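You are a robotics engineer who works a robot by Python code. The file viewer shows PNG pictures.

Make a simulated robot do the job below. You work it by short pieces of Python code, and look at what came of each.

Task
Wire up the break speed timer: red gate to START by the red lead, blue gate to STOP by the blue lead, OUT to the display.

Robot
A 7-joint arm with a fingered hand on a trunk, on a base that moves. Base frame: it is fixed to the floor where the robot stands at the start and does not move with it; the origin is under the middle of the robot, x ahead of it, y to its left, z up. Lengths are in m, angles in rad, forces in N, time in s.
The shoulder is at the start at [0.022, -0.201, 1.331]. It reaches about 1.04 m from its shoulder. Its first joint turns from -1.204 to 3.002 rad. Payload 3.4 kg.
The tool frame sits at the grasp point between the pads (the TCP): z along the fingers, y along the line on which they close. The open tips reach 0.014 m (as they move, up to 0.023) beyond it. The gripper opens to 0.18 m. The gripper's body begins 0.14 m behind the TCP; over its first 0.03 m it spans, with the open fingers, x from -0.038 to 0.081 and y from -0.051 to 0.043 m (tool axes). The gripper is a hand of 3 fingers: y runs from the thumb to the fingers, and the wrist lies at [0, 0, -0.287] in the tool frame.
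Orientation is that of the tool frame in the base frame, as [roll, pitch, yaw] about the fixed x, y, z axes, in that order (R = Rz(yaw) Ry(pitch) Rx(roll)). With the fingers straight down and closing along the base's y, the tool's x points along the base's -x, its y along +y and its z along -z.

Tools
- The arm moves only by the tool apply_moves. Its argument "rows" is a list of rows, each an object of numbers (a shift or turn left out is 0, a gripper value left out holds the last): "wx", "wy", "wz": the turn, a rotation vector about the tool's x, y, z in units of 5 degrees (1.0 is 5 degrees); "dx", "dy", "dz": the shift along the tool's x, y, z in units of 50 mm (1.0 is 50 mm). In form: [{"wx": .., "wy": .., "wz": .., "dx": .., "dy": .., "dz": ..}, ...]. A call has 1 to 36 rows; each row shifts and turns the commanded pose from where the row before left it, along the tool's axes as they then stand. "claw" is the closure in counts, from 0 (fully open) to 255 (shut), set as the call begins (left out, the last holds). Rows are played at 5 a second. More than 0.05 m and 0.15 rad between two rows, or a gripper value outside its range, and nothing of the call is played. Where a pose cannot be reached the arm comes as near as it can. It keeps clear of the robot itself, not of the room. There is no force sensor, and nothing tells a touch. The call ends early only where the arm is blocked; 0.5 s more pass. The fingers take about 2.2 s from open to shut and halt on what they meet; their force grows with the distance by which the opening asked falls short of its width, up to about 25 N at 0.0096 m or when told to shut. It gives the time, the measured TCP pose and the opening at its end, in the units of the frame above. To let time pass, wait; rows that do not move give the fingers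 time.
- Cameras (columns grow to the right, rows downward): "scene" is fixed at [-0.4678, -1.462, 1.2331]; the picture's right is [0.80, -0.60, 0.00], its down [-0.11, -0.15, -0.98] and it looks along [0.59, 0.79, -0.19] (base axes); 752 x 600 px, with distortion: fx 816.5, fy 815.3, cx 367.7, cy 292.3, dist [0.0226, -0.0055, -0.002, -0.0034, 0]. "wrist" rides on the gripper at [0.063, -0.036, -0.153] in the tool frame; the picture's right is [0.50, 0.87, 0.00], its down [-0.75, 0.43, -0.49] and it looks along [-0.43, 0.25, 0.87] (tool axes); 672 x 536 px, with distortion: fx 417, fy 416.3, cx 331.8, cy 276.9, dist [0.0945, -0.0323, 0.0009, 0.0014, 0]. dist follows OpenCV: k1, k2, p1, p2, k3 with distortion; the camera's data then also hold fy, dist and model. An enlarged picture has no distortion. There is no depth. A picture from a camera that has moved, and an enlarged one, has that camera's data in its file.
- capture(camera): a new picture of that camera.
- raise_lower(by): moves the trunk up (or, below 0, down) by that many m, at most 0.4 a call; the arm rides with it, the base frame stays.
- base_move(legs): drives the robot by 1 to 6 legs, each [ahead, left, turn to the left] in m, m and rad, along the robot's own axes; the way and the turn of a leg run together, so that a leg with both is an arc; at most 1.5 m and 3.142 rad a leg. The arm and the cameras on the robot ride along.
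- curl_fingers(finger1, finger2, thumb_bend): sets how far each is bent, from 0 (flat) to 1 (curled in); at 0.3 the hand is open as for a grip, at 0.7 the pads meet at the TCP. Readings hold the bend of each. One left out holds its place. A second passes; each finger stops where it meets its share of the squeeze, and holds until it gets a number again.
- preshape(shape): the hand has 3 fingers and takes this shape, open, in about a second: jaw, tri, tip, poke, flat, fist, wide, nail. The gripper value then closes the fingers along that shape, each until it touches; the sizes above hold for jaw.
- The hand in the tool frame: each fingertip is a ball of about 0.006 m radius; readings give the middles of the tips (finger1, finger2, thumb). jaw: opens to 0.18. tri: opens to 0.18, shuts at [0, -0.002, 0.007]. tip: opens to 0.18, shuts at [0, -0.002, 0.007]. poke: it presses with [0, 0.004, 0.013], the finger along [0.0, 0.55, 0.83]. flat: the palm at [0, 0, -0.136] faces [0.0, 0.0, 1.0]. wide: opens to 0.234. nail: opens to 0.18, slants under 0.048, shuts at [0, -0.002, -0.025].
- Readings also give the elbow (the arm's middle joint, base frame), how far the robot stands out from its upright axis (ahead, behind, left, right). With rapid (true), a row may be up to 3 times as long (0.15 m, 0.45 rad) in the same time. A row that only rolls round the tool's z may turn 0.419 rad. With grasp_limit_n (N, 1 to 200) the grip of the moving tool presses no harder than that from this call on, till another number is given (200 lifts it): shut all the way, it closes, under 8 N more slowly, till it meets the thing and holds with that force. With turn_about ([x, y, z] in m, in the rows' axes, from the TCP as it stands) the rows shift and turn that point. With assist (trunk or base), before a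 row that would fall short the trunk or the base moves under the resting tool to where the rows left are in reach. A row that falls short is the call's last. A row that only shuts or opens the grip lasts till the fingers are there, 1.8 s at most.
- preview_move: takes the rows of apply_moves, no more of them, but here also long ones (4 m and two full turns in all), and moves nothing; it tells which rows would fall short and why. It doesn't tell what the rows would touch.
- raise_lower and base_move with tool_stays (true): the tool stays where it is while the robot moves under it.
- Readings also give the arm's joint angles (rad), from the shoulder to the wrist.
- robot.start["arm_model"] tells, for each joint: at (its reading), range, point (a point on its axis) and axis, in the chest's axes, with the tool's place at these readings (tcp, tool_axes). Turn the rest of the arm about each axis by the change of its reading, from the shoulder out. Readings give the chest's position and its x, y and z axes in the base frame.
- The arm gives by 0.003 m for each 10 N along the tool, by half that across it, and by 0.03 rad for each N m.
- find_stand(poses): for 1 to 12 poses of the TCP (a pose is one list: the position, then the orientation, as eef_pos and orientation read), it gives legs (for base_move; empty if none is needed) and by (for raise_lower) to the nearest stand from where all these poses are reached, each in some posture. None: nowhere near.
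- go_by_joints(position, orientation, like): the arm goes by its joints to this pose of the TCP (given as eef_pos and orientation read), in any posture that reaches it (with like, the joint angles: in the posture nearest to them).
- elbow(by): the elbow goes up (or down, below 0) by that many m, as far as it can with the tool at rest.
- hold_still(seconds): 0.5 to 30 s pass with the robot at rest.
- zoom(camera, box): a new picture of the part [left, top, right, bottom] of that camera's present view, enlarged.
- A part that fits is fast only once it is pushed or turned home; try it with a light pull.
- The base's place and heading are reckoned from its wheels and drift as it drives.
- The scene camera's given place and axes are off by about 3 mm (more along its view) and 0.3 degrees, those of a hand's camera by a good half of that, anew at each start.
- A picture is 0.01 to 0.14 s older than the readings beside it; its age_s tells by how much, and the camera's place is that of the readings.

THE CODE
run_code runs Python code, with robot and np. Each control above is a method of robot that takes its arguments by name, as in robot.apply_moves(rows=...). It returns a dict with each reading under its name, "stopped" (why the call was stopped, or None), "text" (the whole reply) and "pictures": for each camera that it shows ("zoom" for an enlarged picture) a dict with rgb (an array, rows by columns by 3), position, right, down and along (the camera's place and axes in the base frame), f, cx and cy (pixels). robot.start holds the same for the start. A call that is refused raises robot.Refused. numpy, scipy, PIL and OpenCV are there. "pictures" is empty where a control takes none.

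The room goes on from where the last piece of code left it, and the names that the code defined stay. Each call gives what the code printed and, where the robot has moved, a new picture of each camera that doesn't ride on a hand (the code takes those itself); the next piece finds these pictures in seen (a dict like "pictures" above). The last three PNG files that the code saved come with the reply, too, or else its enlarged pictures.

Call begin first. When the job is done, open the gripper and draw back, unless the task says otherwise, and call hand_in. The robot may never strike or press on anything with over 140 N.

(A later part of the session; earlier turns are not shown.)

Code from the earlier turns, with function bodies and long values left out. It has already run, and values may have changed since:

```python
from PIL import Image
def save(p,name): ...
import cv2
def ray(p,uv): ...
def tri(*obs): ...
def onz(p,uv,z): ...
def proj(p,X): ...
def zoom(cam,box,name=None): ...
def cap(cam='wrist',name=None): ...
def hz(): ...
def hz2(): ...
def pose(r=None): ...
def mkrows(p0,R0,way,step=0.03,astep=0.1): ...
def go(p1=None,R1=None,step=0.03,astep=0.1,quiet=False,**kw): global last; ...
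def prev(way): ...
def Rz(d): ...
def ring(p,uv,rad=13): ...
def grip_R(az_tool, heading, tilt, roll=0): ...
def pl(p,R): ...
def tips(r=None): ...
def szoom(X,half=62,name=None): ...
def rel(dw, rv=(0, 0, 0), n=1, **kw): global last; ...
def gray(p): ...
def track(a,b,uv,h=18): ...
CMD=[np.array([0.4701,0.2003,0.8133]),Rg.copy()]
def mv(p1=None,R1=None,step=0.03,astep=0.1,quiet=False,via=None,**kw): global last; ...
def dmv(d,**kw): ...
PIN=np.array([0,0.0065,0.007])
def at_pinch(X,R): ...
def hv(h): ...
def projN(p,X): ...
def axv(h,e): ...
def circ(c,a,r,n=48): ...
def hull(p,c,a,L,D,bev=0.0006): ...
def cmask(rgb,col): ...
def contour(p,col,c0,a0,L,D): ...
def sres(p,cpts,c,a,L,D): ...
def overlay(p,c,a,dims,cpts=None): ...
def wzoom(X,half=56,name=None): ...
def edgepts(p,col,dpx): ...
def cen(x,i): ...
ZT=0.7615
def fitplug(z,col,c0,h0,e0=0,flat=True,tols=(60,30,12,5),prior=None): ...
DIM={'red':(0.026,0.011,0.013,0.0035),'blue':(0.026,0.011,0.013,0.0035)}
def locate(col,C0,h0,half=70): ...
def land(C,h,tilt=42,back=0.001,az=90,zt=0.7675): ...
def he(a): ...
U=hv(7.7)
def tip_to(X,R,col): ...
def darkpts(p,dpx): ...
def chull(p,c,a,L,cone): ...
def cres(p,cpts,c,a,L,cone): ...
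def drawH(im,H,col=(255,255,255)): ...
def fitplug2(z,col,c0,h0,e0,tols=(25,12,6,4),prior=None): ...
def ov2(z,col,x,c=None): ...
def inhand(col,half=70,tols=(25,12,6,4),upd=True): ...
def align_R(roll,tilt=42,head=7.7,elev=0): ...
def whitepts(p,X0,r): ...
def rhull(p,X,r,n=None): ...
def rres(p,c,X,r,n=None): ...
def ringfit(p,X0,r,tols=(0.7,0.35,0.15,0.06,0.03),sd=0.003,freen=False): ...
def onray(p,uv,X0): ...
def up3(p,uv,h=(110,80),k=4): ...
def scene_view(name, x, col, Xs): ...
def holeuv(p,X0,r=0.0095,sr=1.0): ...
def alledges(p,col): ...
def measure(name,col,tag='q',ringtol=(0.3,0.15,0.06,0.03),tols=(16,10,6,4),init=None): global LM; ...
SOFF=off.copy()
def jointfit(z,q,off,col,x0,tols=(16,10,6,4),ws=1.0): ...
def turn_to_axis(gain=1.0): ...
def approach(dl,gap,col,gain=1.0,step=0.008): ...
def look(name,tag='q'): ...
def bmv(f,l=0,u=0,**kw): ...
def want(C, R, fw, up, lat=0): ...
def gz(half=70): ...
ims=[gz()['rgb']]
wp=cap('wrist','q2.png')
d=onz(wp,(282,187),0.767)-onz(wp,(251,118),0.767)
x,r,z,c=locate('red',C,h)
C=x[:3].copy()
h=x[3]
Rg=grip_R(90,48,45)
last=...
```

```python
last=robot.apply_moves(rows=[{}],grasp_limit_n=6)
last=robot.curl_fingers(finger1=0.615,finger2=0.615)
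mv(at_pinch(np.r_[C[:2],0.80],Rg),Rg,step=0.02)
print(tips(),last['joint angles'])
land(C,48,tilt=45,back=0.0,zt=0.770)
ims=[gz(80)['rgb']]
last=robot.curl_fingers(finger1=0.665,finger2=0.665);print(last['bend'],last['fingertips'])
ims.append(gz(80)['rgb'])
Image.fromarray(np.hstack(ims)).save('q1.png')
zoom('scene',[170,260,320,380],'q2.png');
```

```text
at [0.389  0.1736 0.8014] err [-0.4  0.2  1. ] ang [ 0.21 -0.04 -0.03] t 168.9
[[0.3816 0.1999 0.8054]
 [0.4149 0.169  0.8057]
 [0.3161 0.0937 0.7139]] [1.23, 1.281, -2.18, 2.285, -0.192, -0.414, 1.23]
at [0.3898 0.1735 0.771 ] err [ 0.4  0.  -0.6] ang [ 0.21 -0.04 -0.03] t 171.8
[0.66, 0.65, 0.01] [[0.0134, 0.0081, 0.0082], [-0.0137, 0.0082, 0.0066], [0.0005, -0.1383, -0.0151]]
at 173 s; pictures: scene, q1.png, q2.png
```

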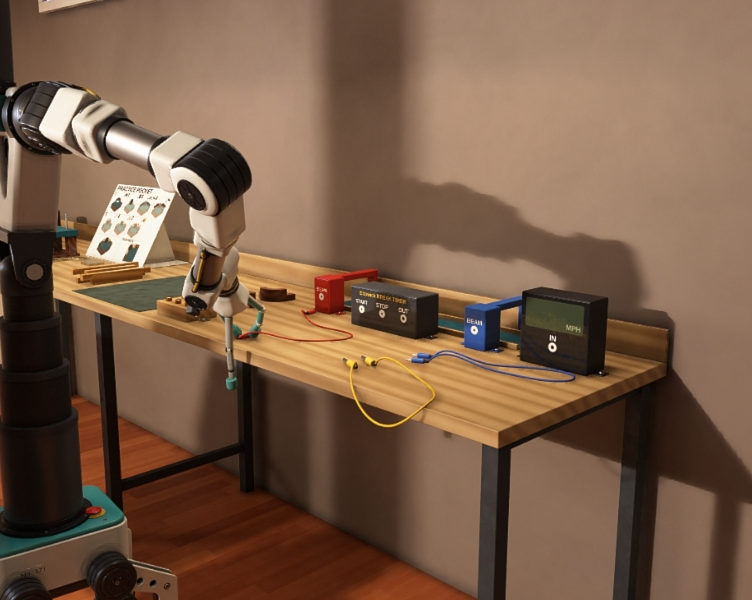

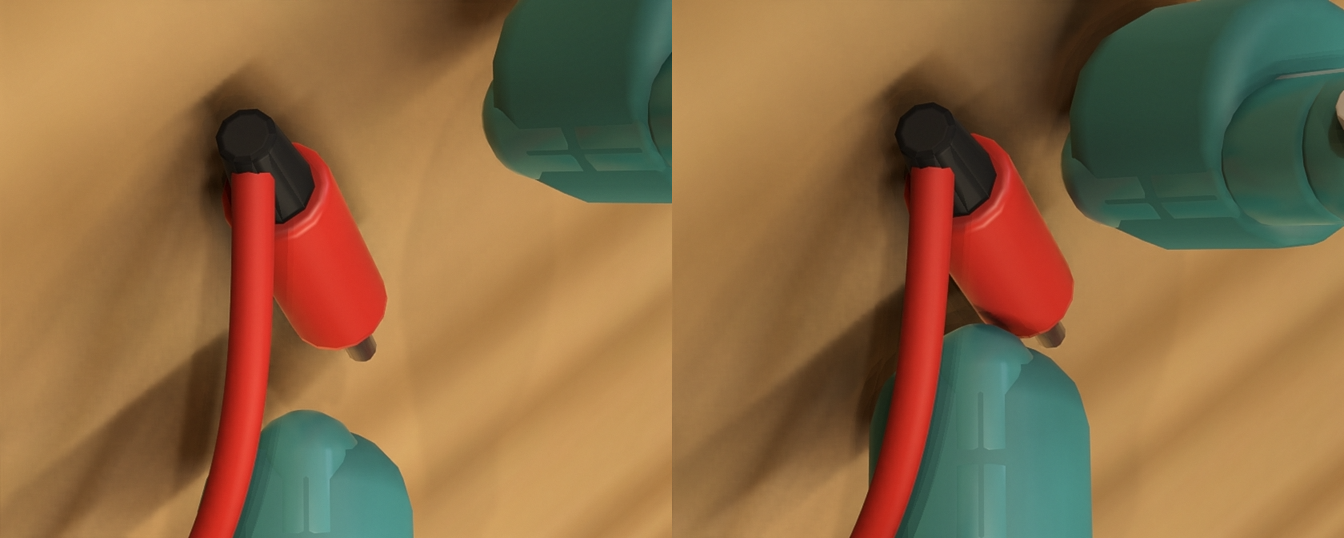

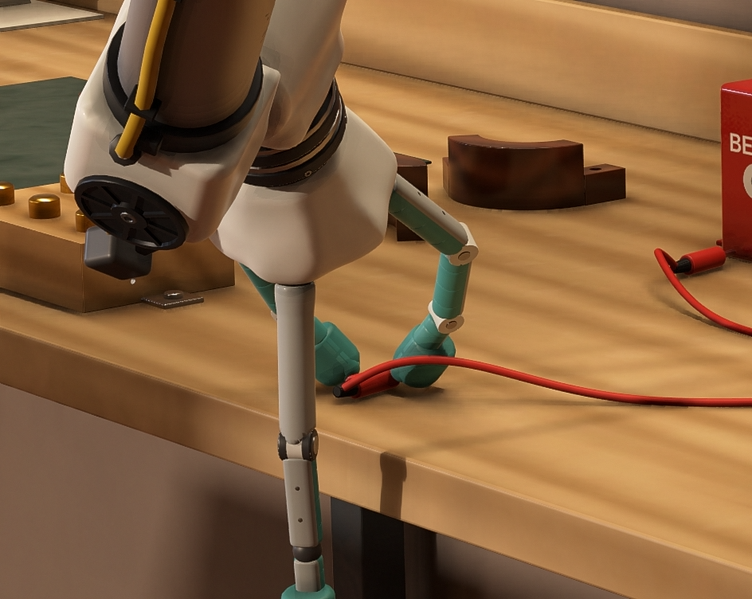

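```python
lf=CMD[1][:,0].copy();fw=hv(48)
dmv([0,0,-0.0005]+fw*0.003);dmv(lf*0.008,step=0.002)
ims=[gz(80)['rgb']]
last=robot.curl_fingers(finger1=0.645,finger2=0.645)
x,r,z,c=locate('red',C+lf*0.003,40,80);p,R=pose();ct=R.T@(x[:3]-p)-PIN;print(x,r,ct)
ims.append(overlay(z,x[:3],axv(x[3],x[4]),DIM['red'],c))
Image.fromarray(np.hstack(ims)).save('q1.png')
```

```text
at [0.3907 0.1743 0.7702] err [-0.7 -1.4 -0.9] ang [ 0.21 -0.04 -0.03] t 173.7
at [0.3853 0.1802 0.7702] err [-0.1 -0.9 -0.9] ang [ 0.21 -0.04 -0.03] t 175.2
[ 0.3952  0.1854  0.7672 43.064   0.0022] 0.7555476121222284 [-0.0036 -0.0012  0.0027]
at 176 s; pictures: scene, q1.png
```

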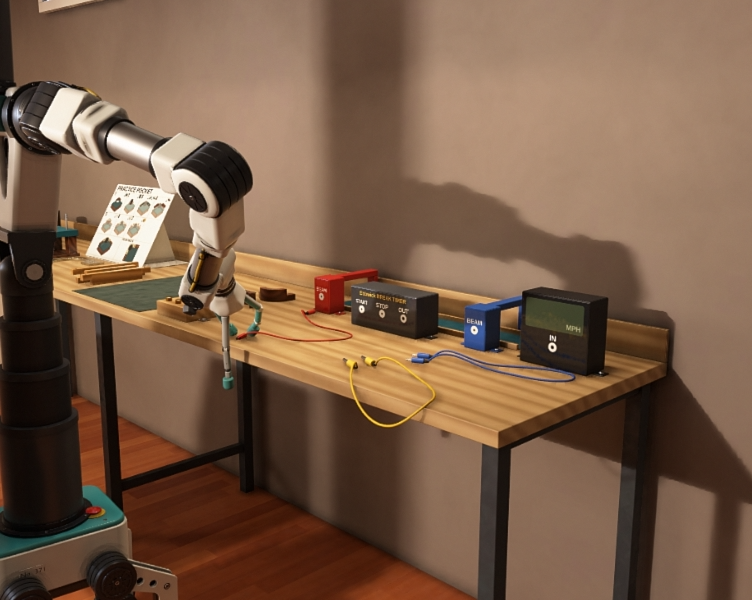

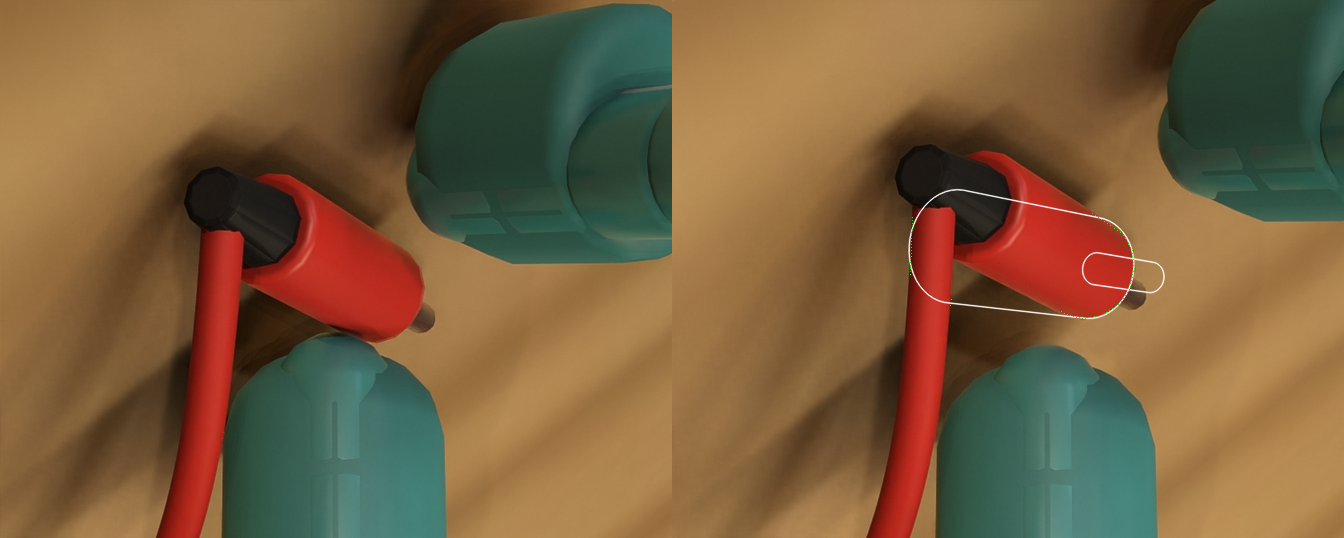

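```python
def fitbest(z,col,C0,h0,dh=(0,-12,12),flat=True):
    L,D=DIM[col][:2];best=None
    dpx=z['f']*D/((np.array(C0)-z['position'])@z['along']);e=edgepts(z,col,dpx)
    for d in dh:
        for tols in [(60,30,12,5),(30,12,5)]:
            try: x,c,r=fitplug(z,col,np.array(C0,float),h0+d,flat=flat,tols=tols)
            except Exception as ex: continue
            n=(abs(sres(z,e,x[:3],axv(x[3],x[4]),L,D))<1.5).sum()-abs(x[2]-ZT-D/2)*20000
            if best is None or n>best[0]: best=(n,x,c,r)
    return best[1],best[2],best[3]
def locate(col,C0,h0,half=75):
    z=wzoom(C0,half);x,c,r=fitbest(z,col,C0,h0);return x,r,z,c
x,r,z,c=locate('red',[0.394,0.1855,0.767],31);print(x,r)
ims=[overlay(z,x[:3],axv(x[3],x[4]),DIM['red'],c)]
C=x[:3].copy();h=x[3]
land(C,h,tilt=45,back=0.0,zt=0.7678)
x,r,z,c=locate('red',C,h);p,R=pose();ct=R.T@(x[:3]-p)-PIN;print(x,r,ct,tips())
ims.append(overlay(z,x[:3],axv(x[3],x[4]),DIM['red'],c))
Image.fromarray(np.hstack(ims)).save('q1.png')
```

```text
[ 0.3918  0.1861  0.7682 31.3589  0.009 ] 0.5833215357382926
at [0.3835 0.1794 0.7672] err [-0.1 -2.1 -0.4] ang [ 0.08 -0.24 -0.06] t 178.7
[ 0.3928  0.1861  0.768  31.4576 -0.0049] 0.5179262194448313 [0.0009 0.0021 0.0005] [[0.3854 0.2    0.7693]
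 [0.4026 0.171  0.7694]
 [0.2909 0.1236 0.6796]]
at 179 s; pictures: scene, q1.png
```

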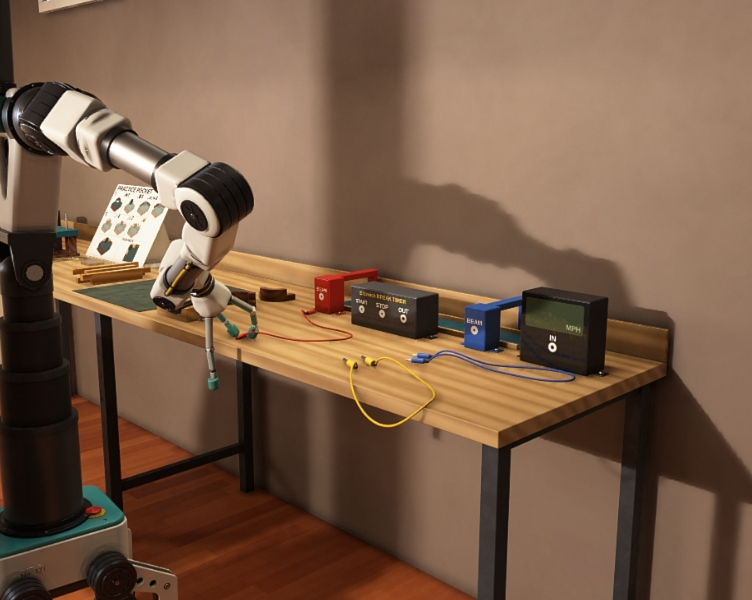

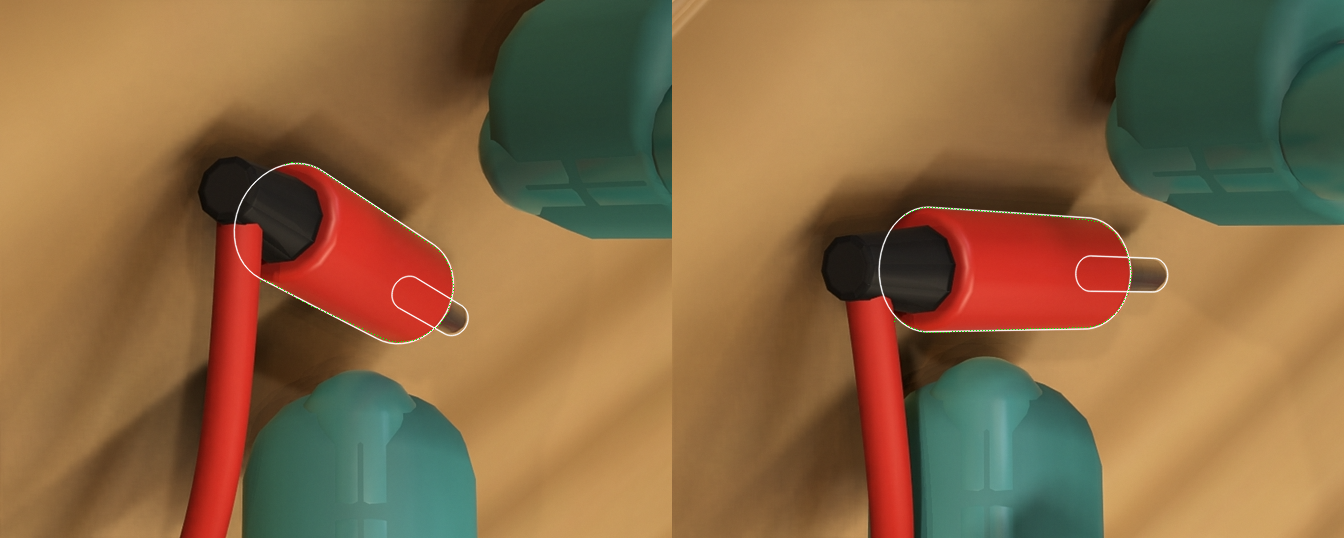

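```python
dmv(hv(h)*0.0035+CMD[1][:,0]*0.0005)
last=robot.curl_fingers(finger1=0.75,finger2=0.75)
print(last['bend'],last['fingertips'][:2])
dmv([0,0,0.008],step=0.003);print(last['bend'],last['fingertips'][:2]);ims=[gz()['rgb']]
f=np.array(last['fingertips']);ok=f[0,0]-f[1,0]>0.016
if ok:
    dmv([0,0,0.10],step=0.02);print(last['bend'],last['fingertips'][:2],tips()[2])
    last=robot.curl_fingers(thumb_bend=0.6);print(last['bend'],last['fingertips'],last['time_s'])
    for i in range(4):
        if last['fingertips'][2][1]>-0.036:break
        last=robot.hold_still(seconds=1);print(last['bend'],last['fingertips'])
    ims.append(gz()['rgb'])
Image.fromarray(np.hstack(ims)).save('q1.png')
p,R=pose();s=szoom(p+SOFF,name='q2.png')
```

```text
at [0.3868 0.1834 0.7668] err [ 0.5 -0.4 -0.8] ang [ 0.08 -0.24 -0.06] t 179.2
[0.68, 0.69, 0.01] [[0.0105, 0.006, 0.0055], [-0.0088, 0.0047, 0.0038]]
at [0.3871 0.1839 0.7754] err [ 0.8  0.1 -0.2] ang [ 0.08 -0.24 -0.06] t 181.4
[0.68, 0.69, 0.01] [[0.0112, 0.0042, 0.0049], [-0.0083, 0.0029, 0.0041]]
at [0.3865 0.1844 0.8728] err [ 0.2  0.6 -2.8] ang [-0.02  0.04  0.11] t 183.7
[0.68, 0.69, 0.01] [[0.0112, 0.0042, 0.0049], [-0.0083, 0.0029, 0.0041]] [0.2937 0.1282 0.7858]
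[0.68, 0.69, 0.12] [[0.0112, 0.0042, 0.0049], [-0.0083, 0.0029, 0.0041], [-0.0004, -0.1142, 0.0015]] 185.1
[0.68, 0.69, 0.12] [[0.0112, 0.0042, 0.0049], [-0.0083, 0.0029, 0.0041], [0.0004, -0.1117, 0.0018]]
[0.68, 0.69, 0.12] [[0.0112, 0.0042, 0.0049], [-0.0083, 0.0029, 0.0041], [0.0004, -0.1117, 0.0018]]
[0.68, 0.69, 0.12] [[0.0112, 0.0042, 0.0049], [-0.0083, 0.0029, 0.0041], [0.0004, -0.1117, 0.0018]]
[0.68, 0.69, 0.12] [[0.0112, 0.0042, 0.0049], [-0.0083, 0.0029, 0.0041], [0.0004, -0.1117, 0.0018]]
at 189 s; pictures: scene, q1.png, q2.png
```

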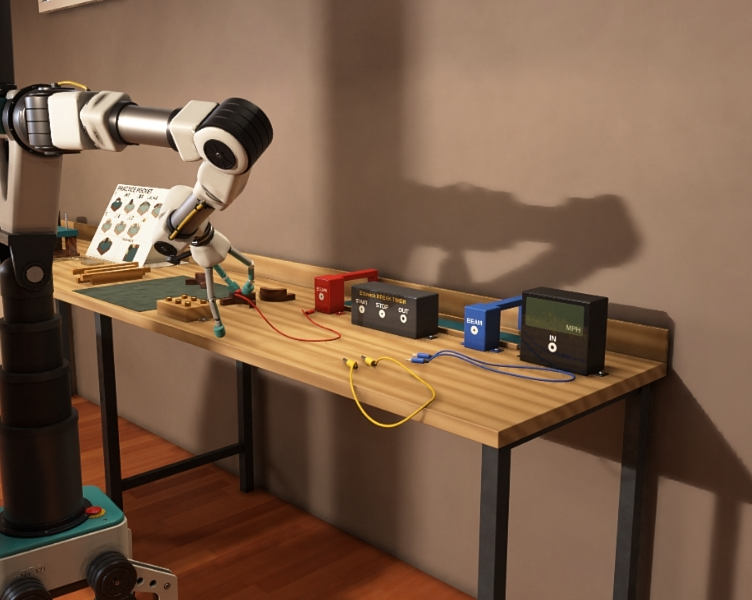

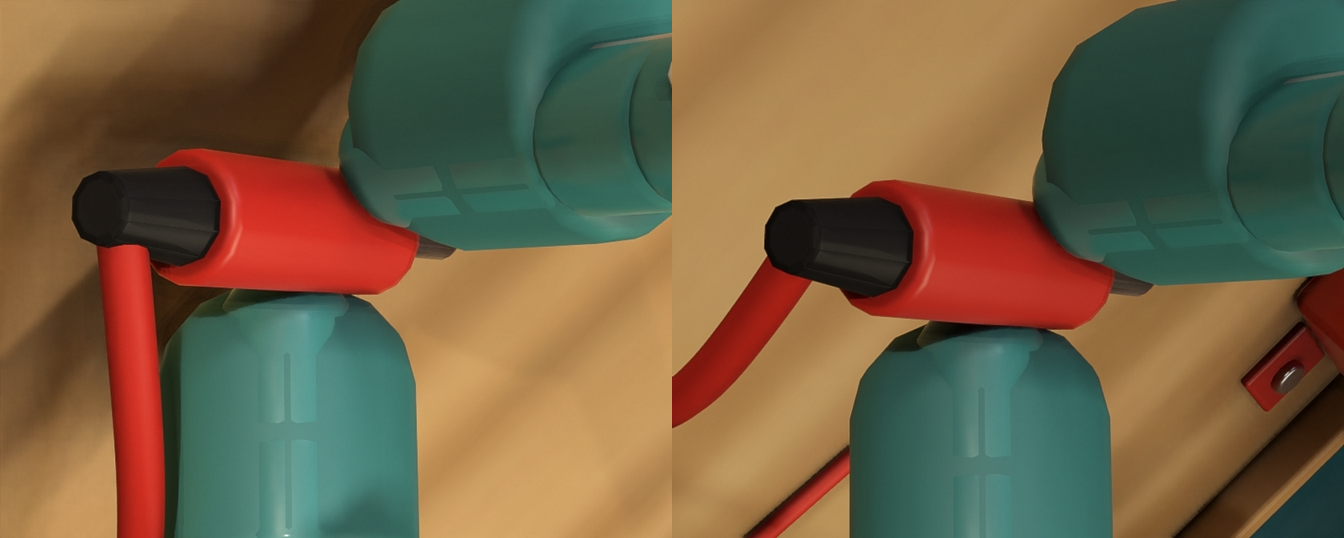

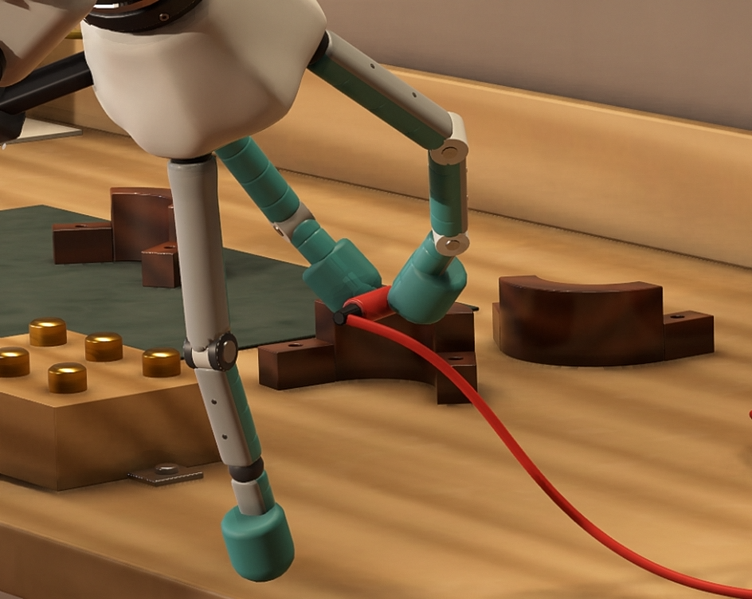

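```python
for i in range(6):
    last=robot.curl_fingers(thumb_bend=0.6);print(last['bend'],last['fingertips'],last['time_s'])
    if last['fingertips'][2][1]>-0.036:break
ims=[gz()['rgb']]
Image.fromarray(np.hstack(ims)).save('q1.png')
p,R=pose();s=szoom(p+SOFF,name='q2.png')
```

```text
[0.68, 0.69, 0.21] [[0.0112, 0.0042, 0.0049], [-0.0083, 0.0029, 0.0041], [0.0001, -0.0903, 0.0105]] 190.4
[0.68, 0.69, 0.3] [[0.0112, 0.0042, 0.0049], [-0.0083, 0.0029, 0.0041], [0.0002, -0.077, 0.0138]] 191.6
[0.68, 0.69, 0.31] [[0.0112, 0.0042, 0.0049], [-0.0083, 0.0029, 0.0041], [-0.001, -0.0659, 0.0167]] 192.8
[0.68, 0.69, 0.33] [[0.0112, 0.0042, 0.0049], [-0.0083, 0.0029, 0.0041], [0.0007, -0.058, 0.0159]] 194.0
[0.68, 0.69, 0.35] [[0.0112, 0.0042, 0.0049], [-0.0083, 0.0029, 0.0041], [0.0003, -0.0517, 0.0155]] 195.0
[0.68, 0.69, 0.6] [[0.0112, 0.0042, 0.0049], [-0.0083, 0.0029, 0.0041], [0.0002, -0.0468, 0.0139]] 196.1
at 196 s; pictures: scene, q1.png, q2.png
```

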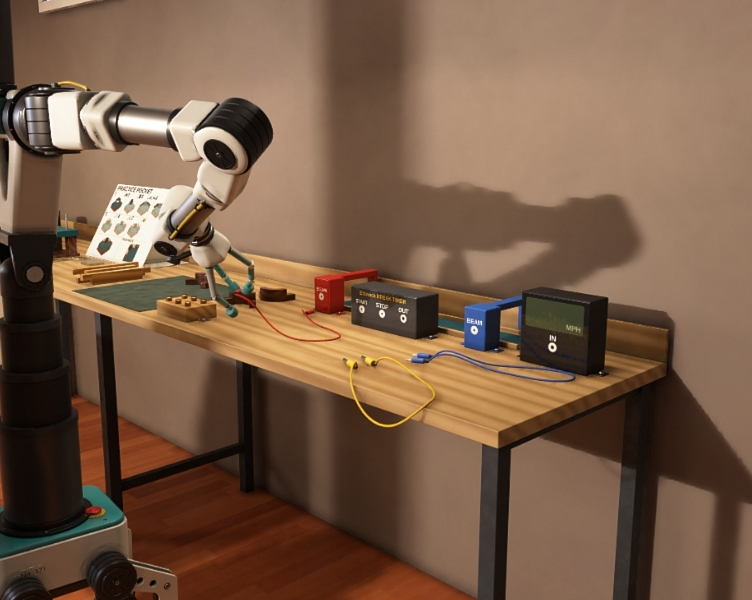

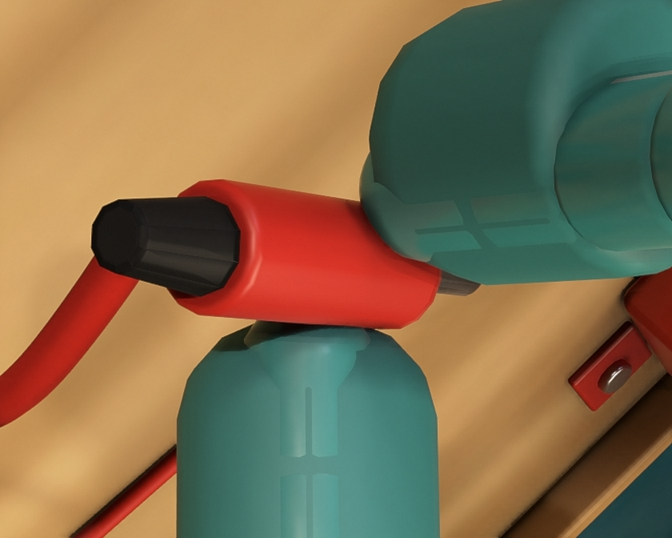

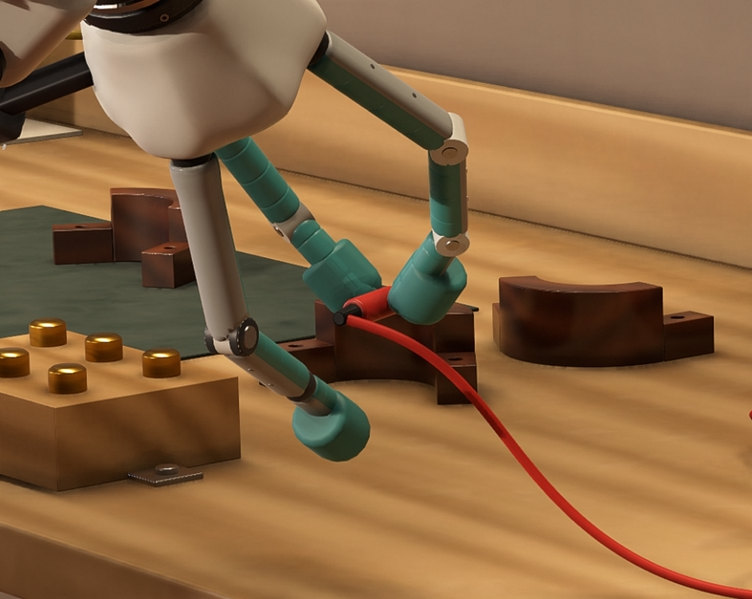

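```python
ims=[]
for i in range(8):
    last=robot.curl_fingers(thumb_bend=0.68);print(last['bend'],last['fingertips'],last['time_s'])
    if last['fingertips'][2][1]>-0.025: 
        ims.append(gz()['rgb'])
    if len(ims)>=3:break
if ims: Image.fromarray(np.hstack(ims)).resize((560*len(ims),448)).save('q1.png')
p,R=pose();s=szoom(p+SOFF,name='q2.png')
```

```text
[0.68, 0.69, 0.64] [[0.0112, 0.0042, 0.0049], [-0.0083, 0.0029, 0.0041], [0.0004, -0.0306, 0.012]] 197.2
[0.68, 0.69, 0.68] [[0.0112, 0.0042, 0.0049], [-0.0083, 0.0029, 0.0041], [-0.0005, -0.0147, 0.0093]] 198.2
[0.68, 0.69, 0.68] [[0.0112, 0.0042, 0.0049], [-0.0083, 0.0029, 0.0041], [-0.0005, -0.0147, 0.0093]] 199.2
[0.68, 0.69, 0.68] [[0.0112, 0.0042, 0.0049], [-0.0083, 0.0029, 0.0041], [-0.0005, -0.0147, 0.0093]] 200.2
at 200 s; pictures: scene, q1.png, q2.png
```

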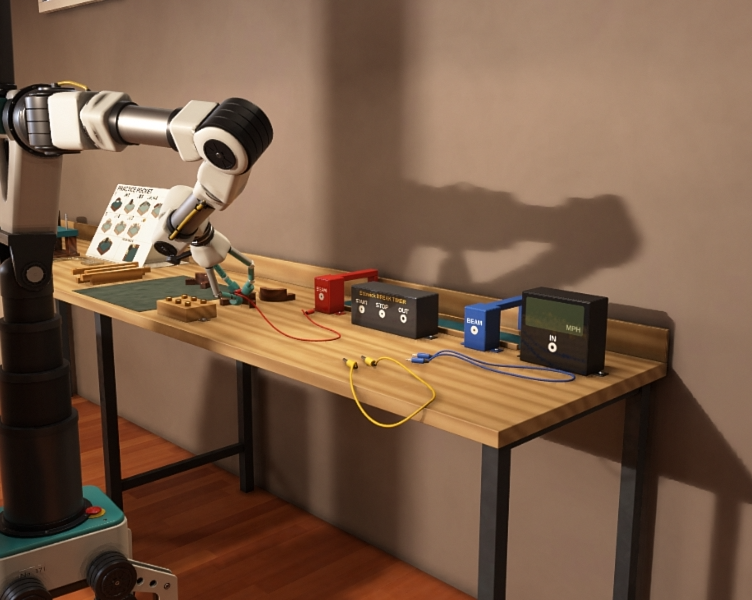

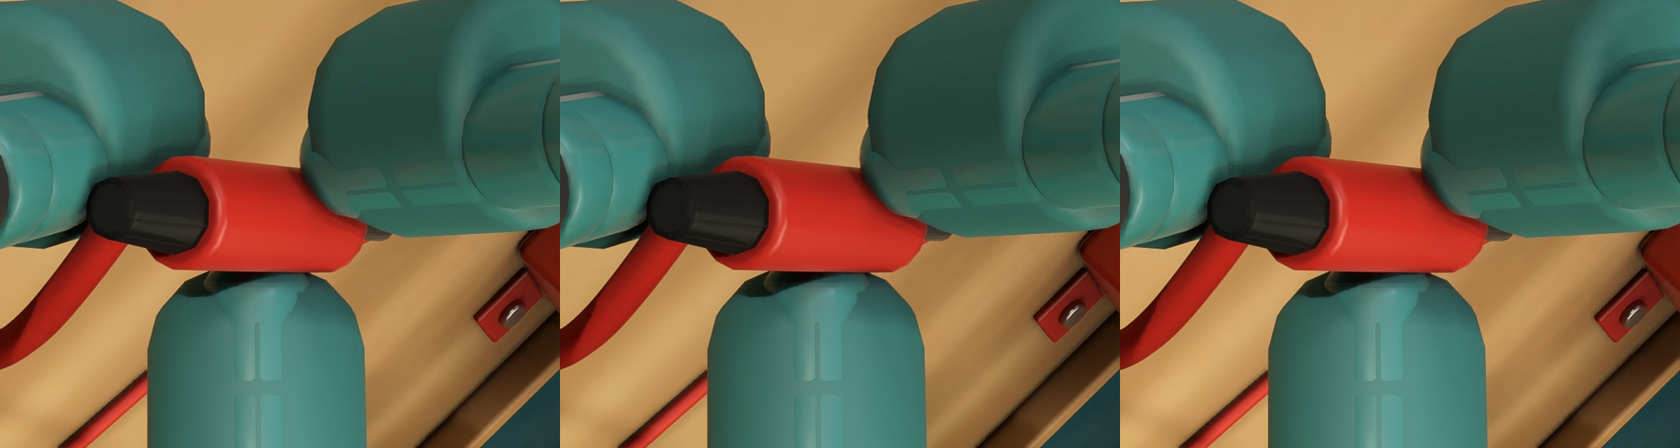

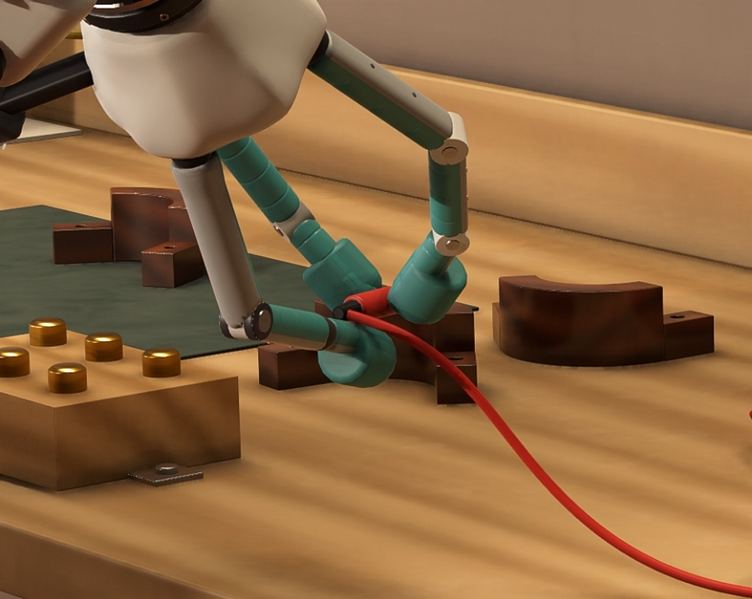

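```python
ims=[];ss_=[]
for b in [0.70,0.72,0.75]:
    last=robot.curl_fingers(thumb_bend=b);print(b,last['bend'],last['fingertips'],last['time_s'])
    ims.append(gz()['rgb'])
    p,R=pose();s=szoom(p+SOFF);ss_.append(cv2.resize(s['rgb'][220:400,270:495],(672,538),interpolation=cv2.INTER_CUBIC))
Image.fromarray(np.vstack([np.hstack(ims),np.hstack(ss_)])).resize((1680,897)).save('q1.png')
```

```text
0.7 [0.68, 0.69, 0.7] [[0.0114, 0.0055, 0.0048], [-0.009, 0.0051, 0.0037], [-0.0001, -0.0073, 0.0074]] 201.2
0.72 [0.69, 0.7, 0.72] [[0.0085, 0.004, 0.0036], [-0.0072, 0.0041, 0.0031], [-0.0003, -0.0016, 0.0046]] 202.3
0.75 [0.69, 0.69, 0.73] [[0.0084, 0.005, 0.0053], [-0.0084, 0.0059, 0.0031], [-0.0005, 0.0011, 0.0042]] 203.4
at 203 s; pictures: scene, q1.png
```

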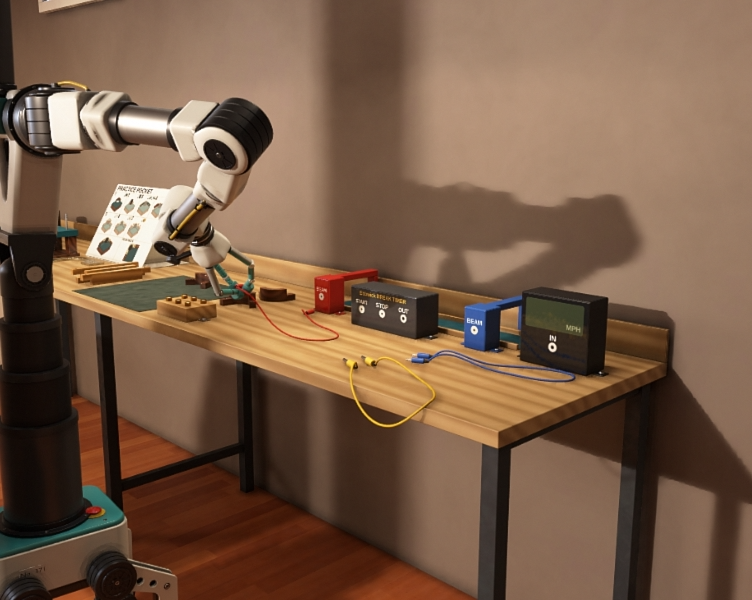

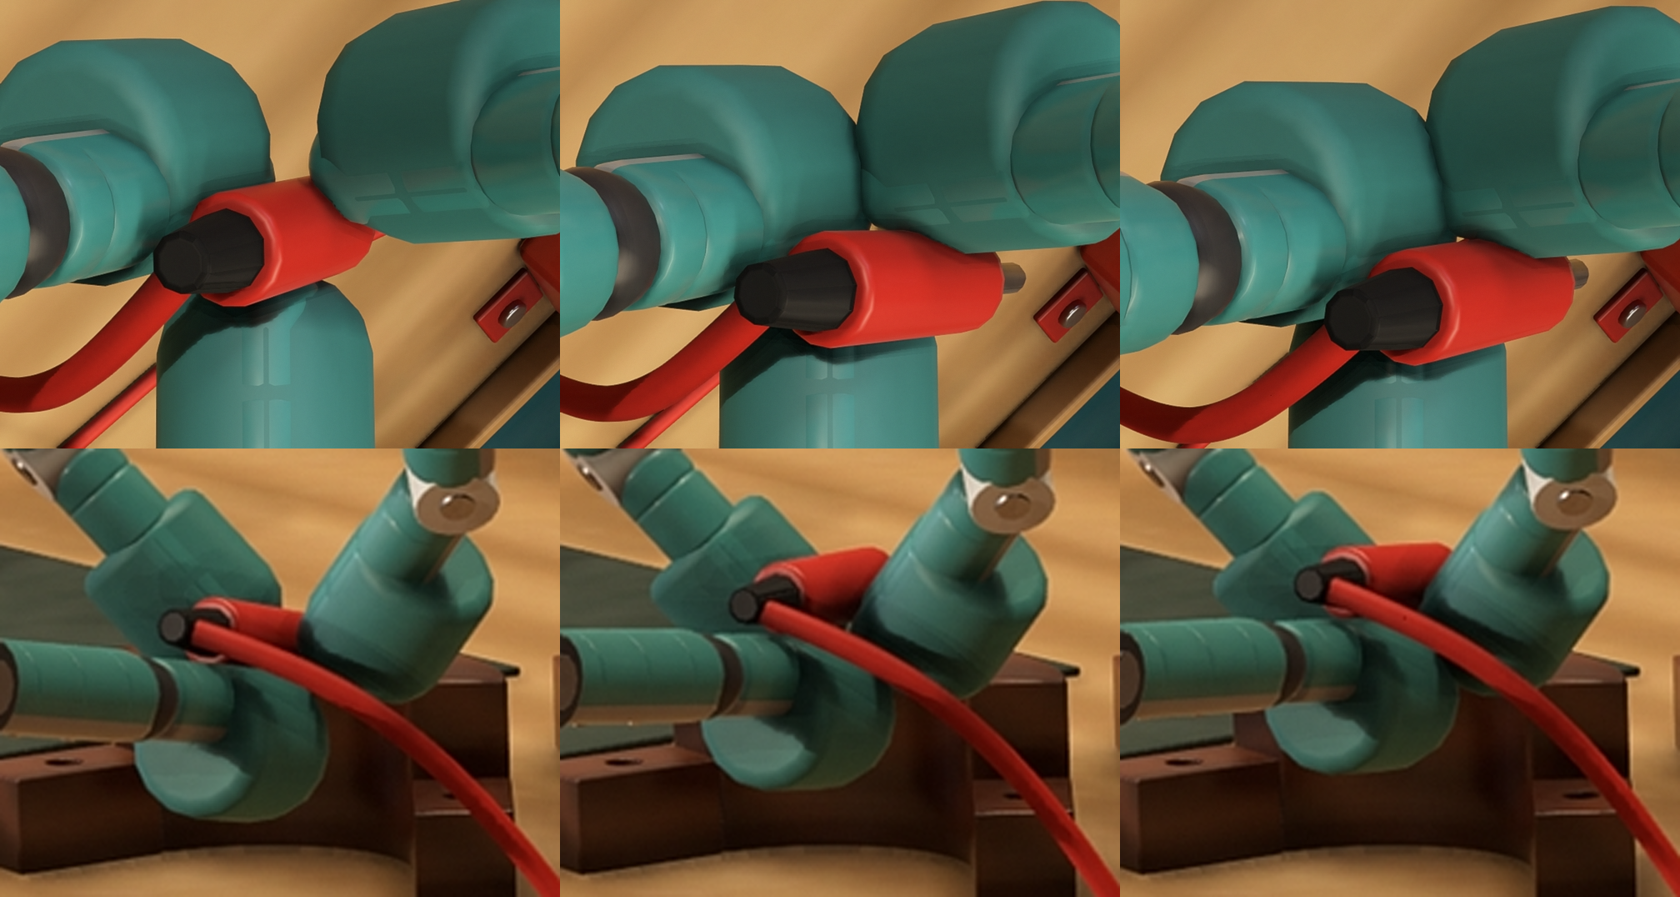

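```python
dmv([0.012,0,-0.068],step=0.01)
ims=[];ss_=[]
def both():
    ims.append(gz()['rgb'])
    p,R=pose();s=szoom(p+SOFF);ss_.append(cv2.resize(s['rgb'][220:400,270:495],(672,538),interpolation=cv2.INTER_CUBIC))
def showboth(name='q1.png'):
    n=len(ims);Image.fromarray(np.vstack([np.hstack(ims),np.hstack(ss_)])).resize((500*n,800)).save(name)
for f,b in [(0.68,0.71),(0.67,0.695)]:
    last=robot.curl_fingers(finger1=f,finger2=f,thumb_bend=b);print(b,last['bend'],last['fingertips'],last['time_s']);both()
showboth()
```

```text
at [0.3978 0.1841 0.8071] err [-0.5  0.3 -0.5] ang [-0.02  0.04  0.11] t 205.2
0.71 [0.68, 0.68, 0.71] [[0.0096, 0.0057, 0.0068], [-0.0094, 0.0052, 0.0073], [0.0002, -0.0042, 0.0072]] 206.3
0.695 [0.67, 0.67, 0.7] [[0.0108, 0.0058, 0.0069], [-0.0105, 0.0064, 0.0068], [-0.0003, -0.0075, 0.0084]] 207.2
at 207 s; pictures: scene, q1.png
```

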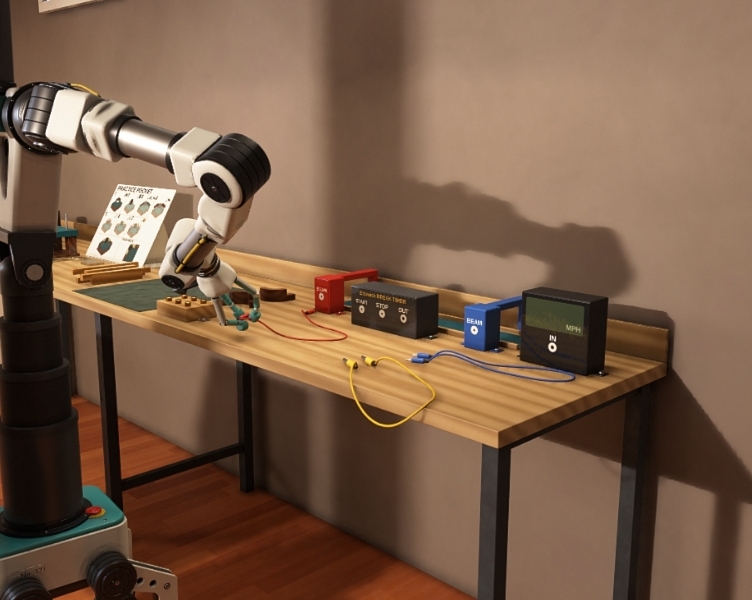

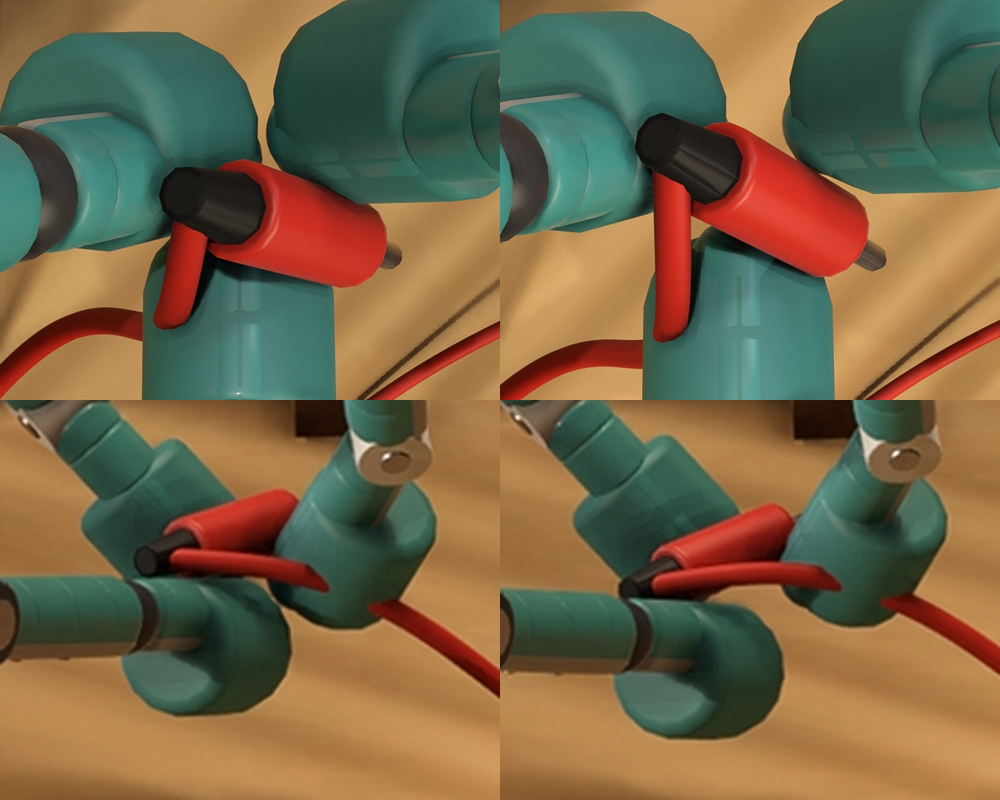

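```python
ims=[];ss_=[]
for f,b in [(0.66,0.695),(0.65,0.69)]:
    last=robot.curl_fingers(finger1=f,finger2=f,thumb_bend=b);print(b,last['bend'],last['fingertips'],last['time_s']);both()
showboth()
```

```text
0.695 [0.66, 0.66, 0.7] [[0.013, 0.0078, 0.0068], [-0.0137, 0.0089, 0.0063], [-0.0003, -0.0075, 0.0084]] 208.1
0.69 [0.65, 0.65, 0.7] [[0.0151, 0.0093, 0.006], [-0.0152, 0.0095, 0.0072], [-0.0003, -0.0075, 0.0084]] 209.0
at 209 s; pictures: scene, q1.png
```

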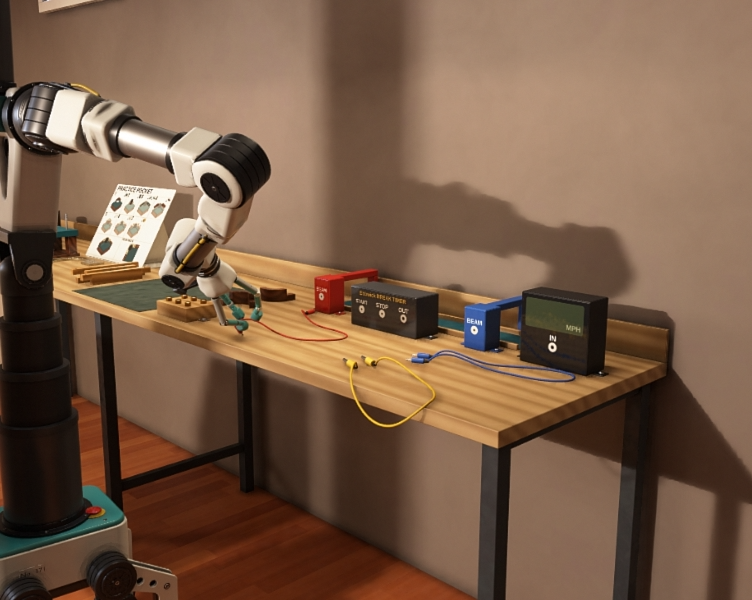

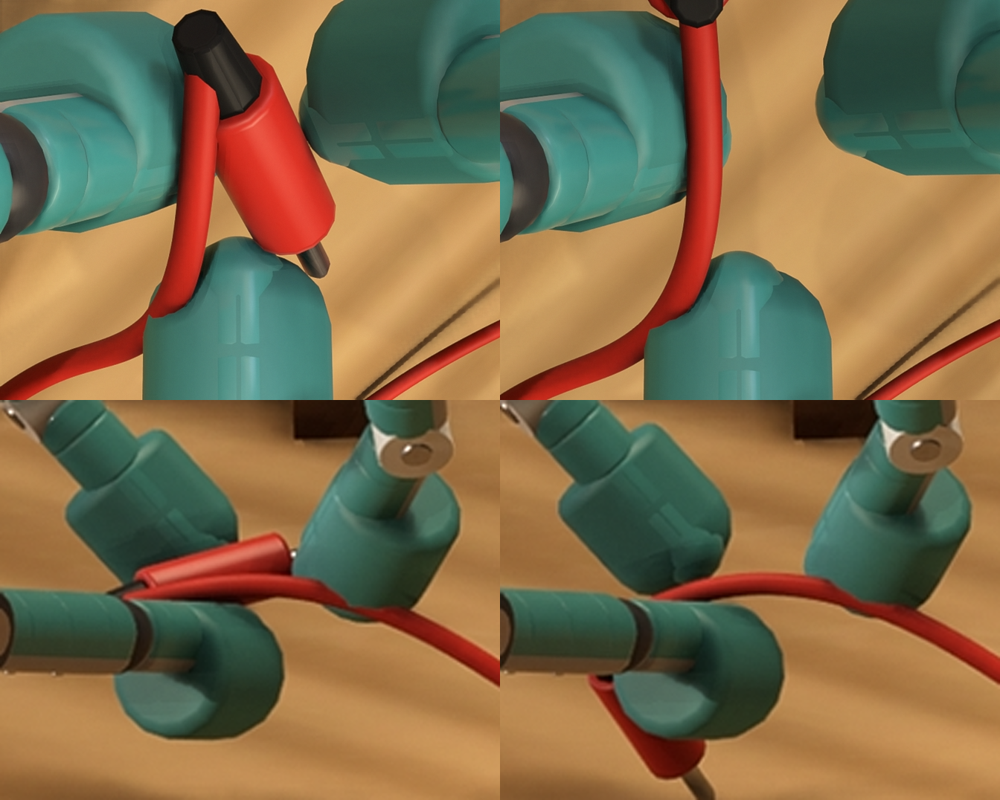

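```python
last=robot.apply_moves(rows=[{}],grasp_limit_n=25)
last=robot.curl_fingers(finger1=0.58,finger2=0.58,thumb_bend=0.66)
dmv([0,0,-0.008],step=0.004)
dmv(-hv(31)*0.035,step=0.005)
zoom('scene',[190,270,340,385],'q1.png')
dmv([-0.01,0,0.06],step=0.015)
zoom('scene',[190,270,340,385],'q2.png');wp=cap('wrist','q3.png')
```

```text
at [0.3992 0.1842 0.7989] err [ 0.9  0.4 -0.7] ang [-0.02  0.04  0.11] t 211.3
at [0.3689 0.165  0.8001] err [ 0.6 -0.7  0.5] ang [0.02 0.07 0.05] t 213.1
at [0.3606 0.1651 0.8565] err [ 2.3 -0.6 -3.1] ang [ 0.35 -0.13  0.22] t 214.9
at 215 s; pictures: scene, q1.png, q2.png, q3.png
```

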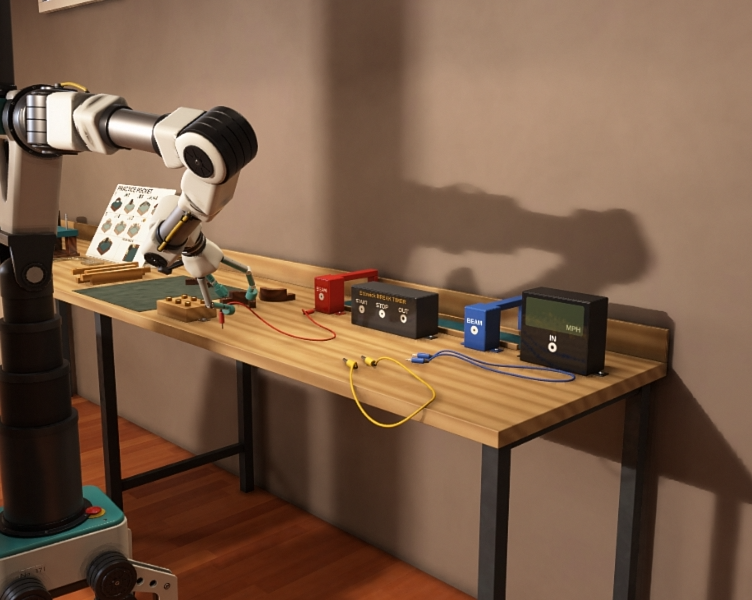

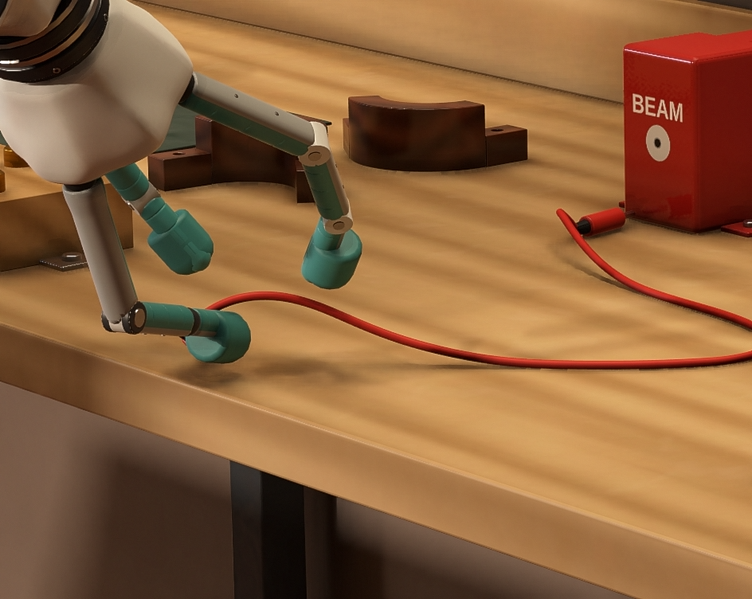

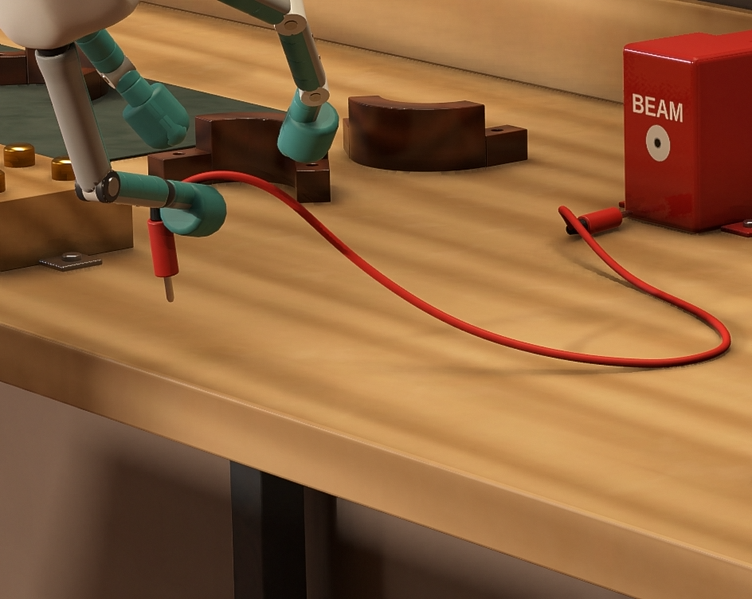

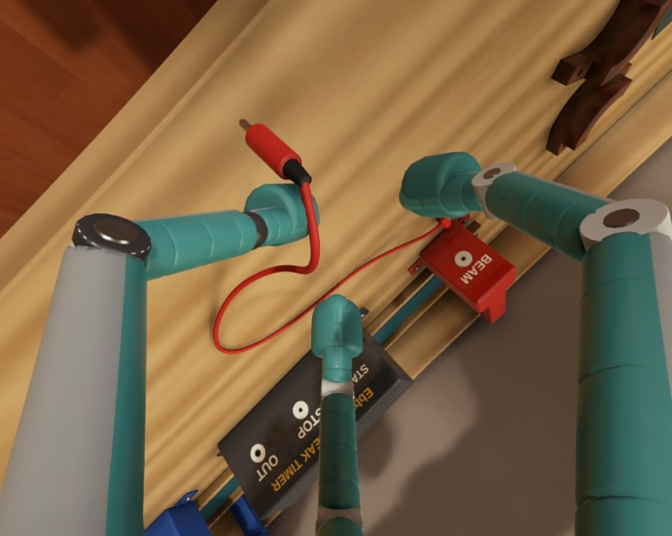

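```python
mv([0.45,0.19,0.835],step=0.015)
mv([0.46,0.195,0.805],grip_R(90,31,10),step=0.01,astep=0.08)
last=robot.curl_fingers(thumb_bend=0.5)
zoom('scene',[190,270,340,385],'q1.png')
dmv(-hv(31)*0.01+[0,0,0.02],step=0.01)
zoom('scene',[190,270,340,385],'q2.png');wp=cap('wrist','q3.png')
```

```text
at [0.4526 0.1913 0.8339] err [ 2.6  1.3 -1.1] ang [0.08 0.31 0.11] t 220.2
at [0.4619 0.1962 0.8043] err [ 1.9  1.2 -0.7] ang [ 0.18  0.04 -0.05] t 222.3
at [0.4542 0.1895 0.823 ] err [ 2.8 -0.3 -2. ] ang [ 0.32 -0.08 -0.11] t 224.5
at 225 s; pictures: scene, q1.png, q2.png, q3.png
```

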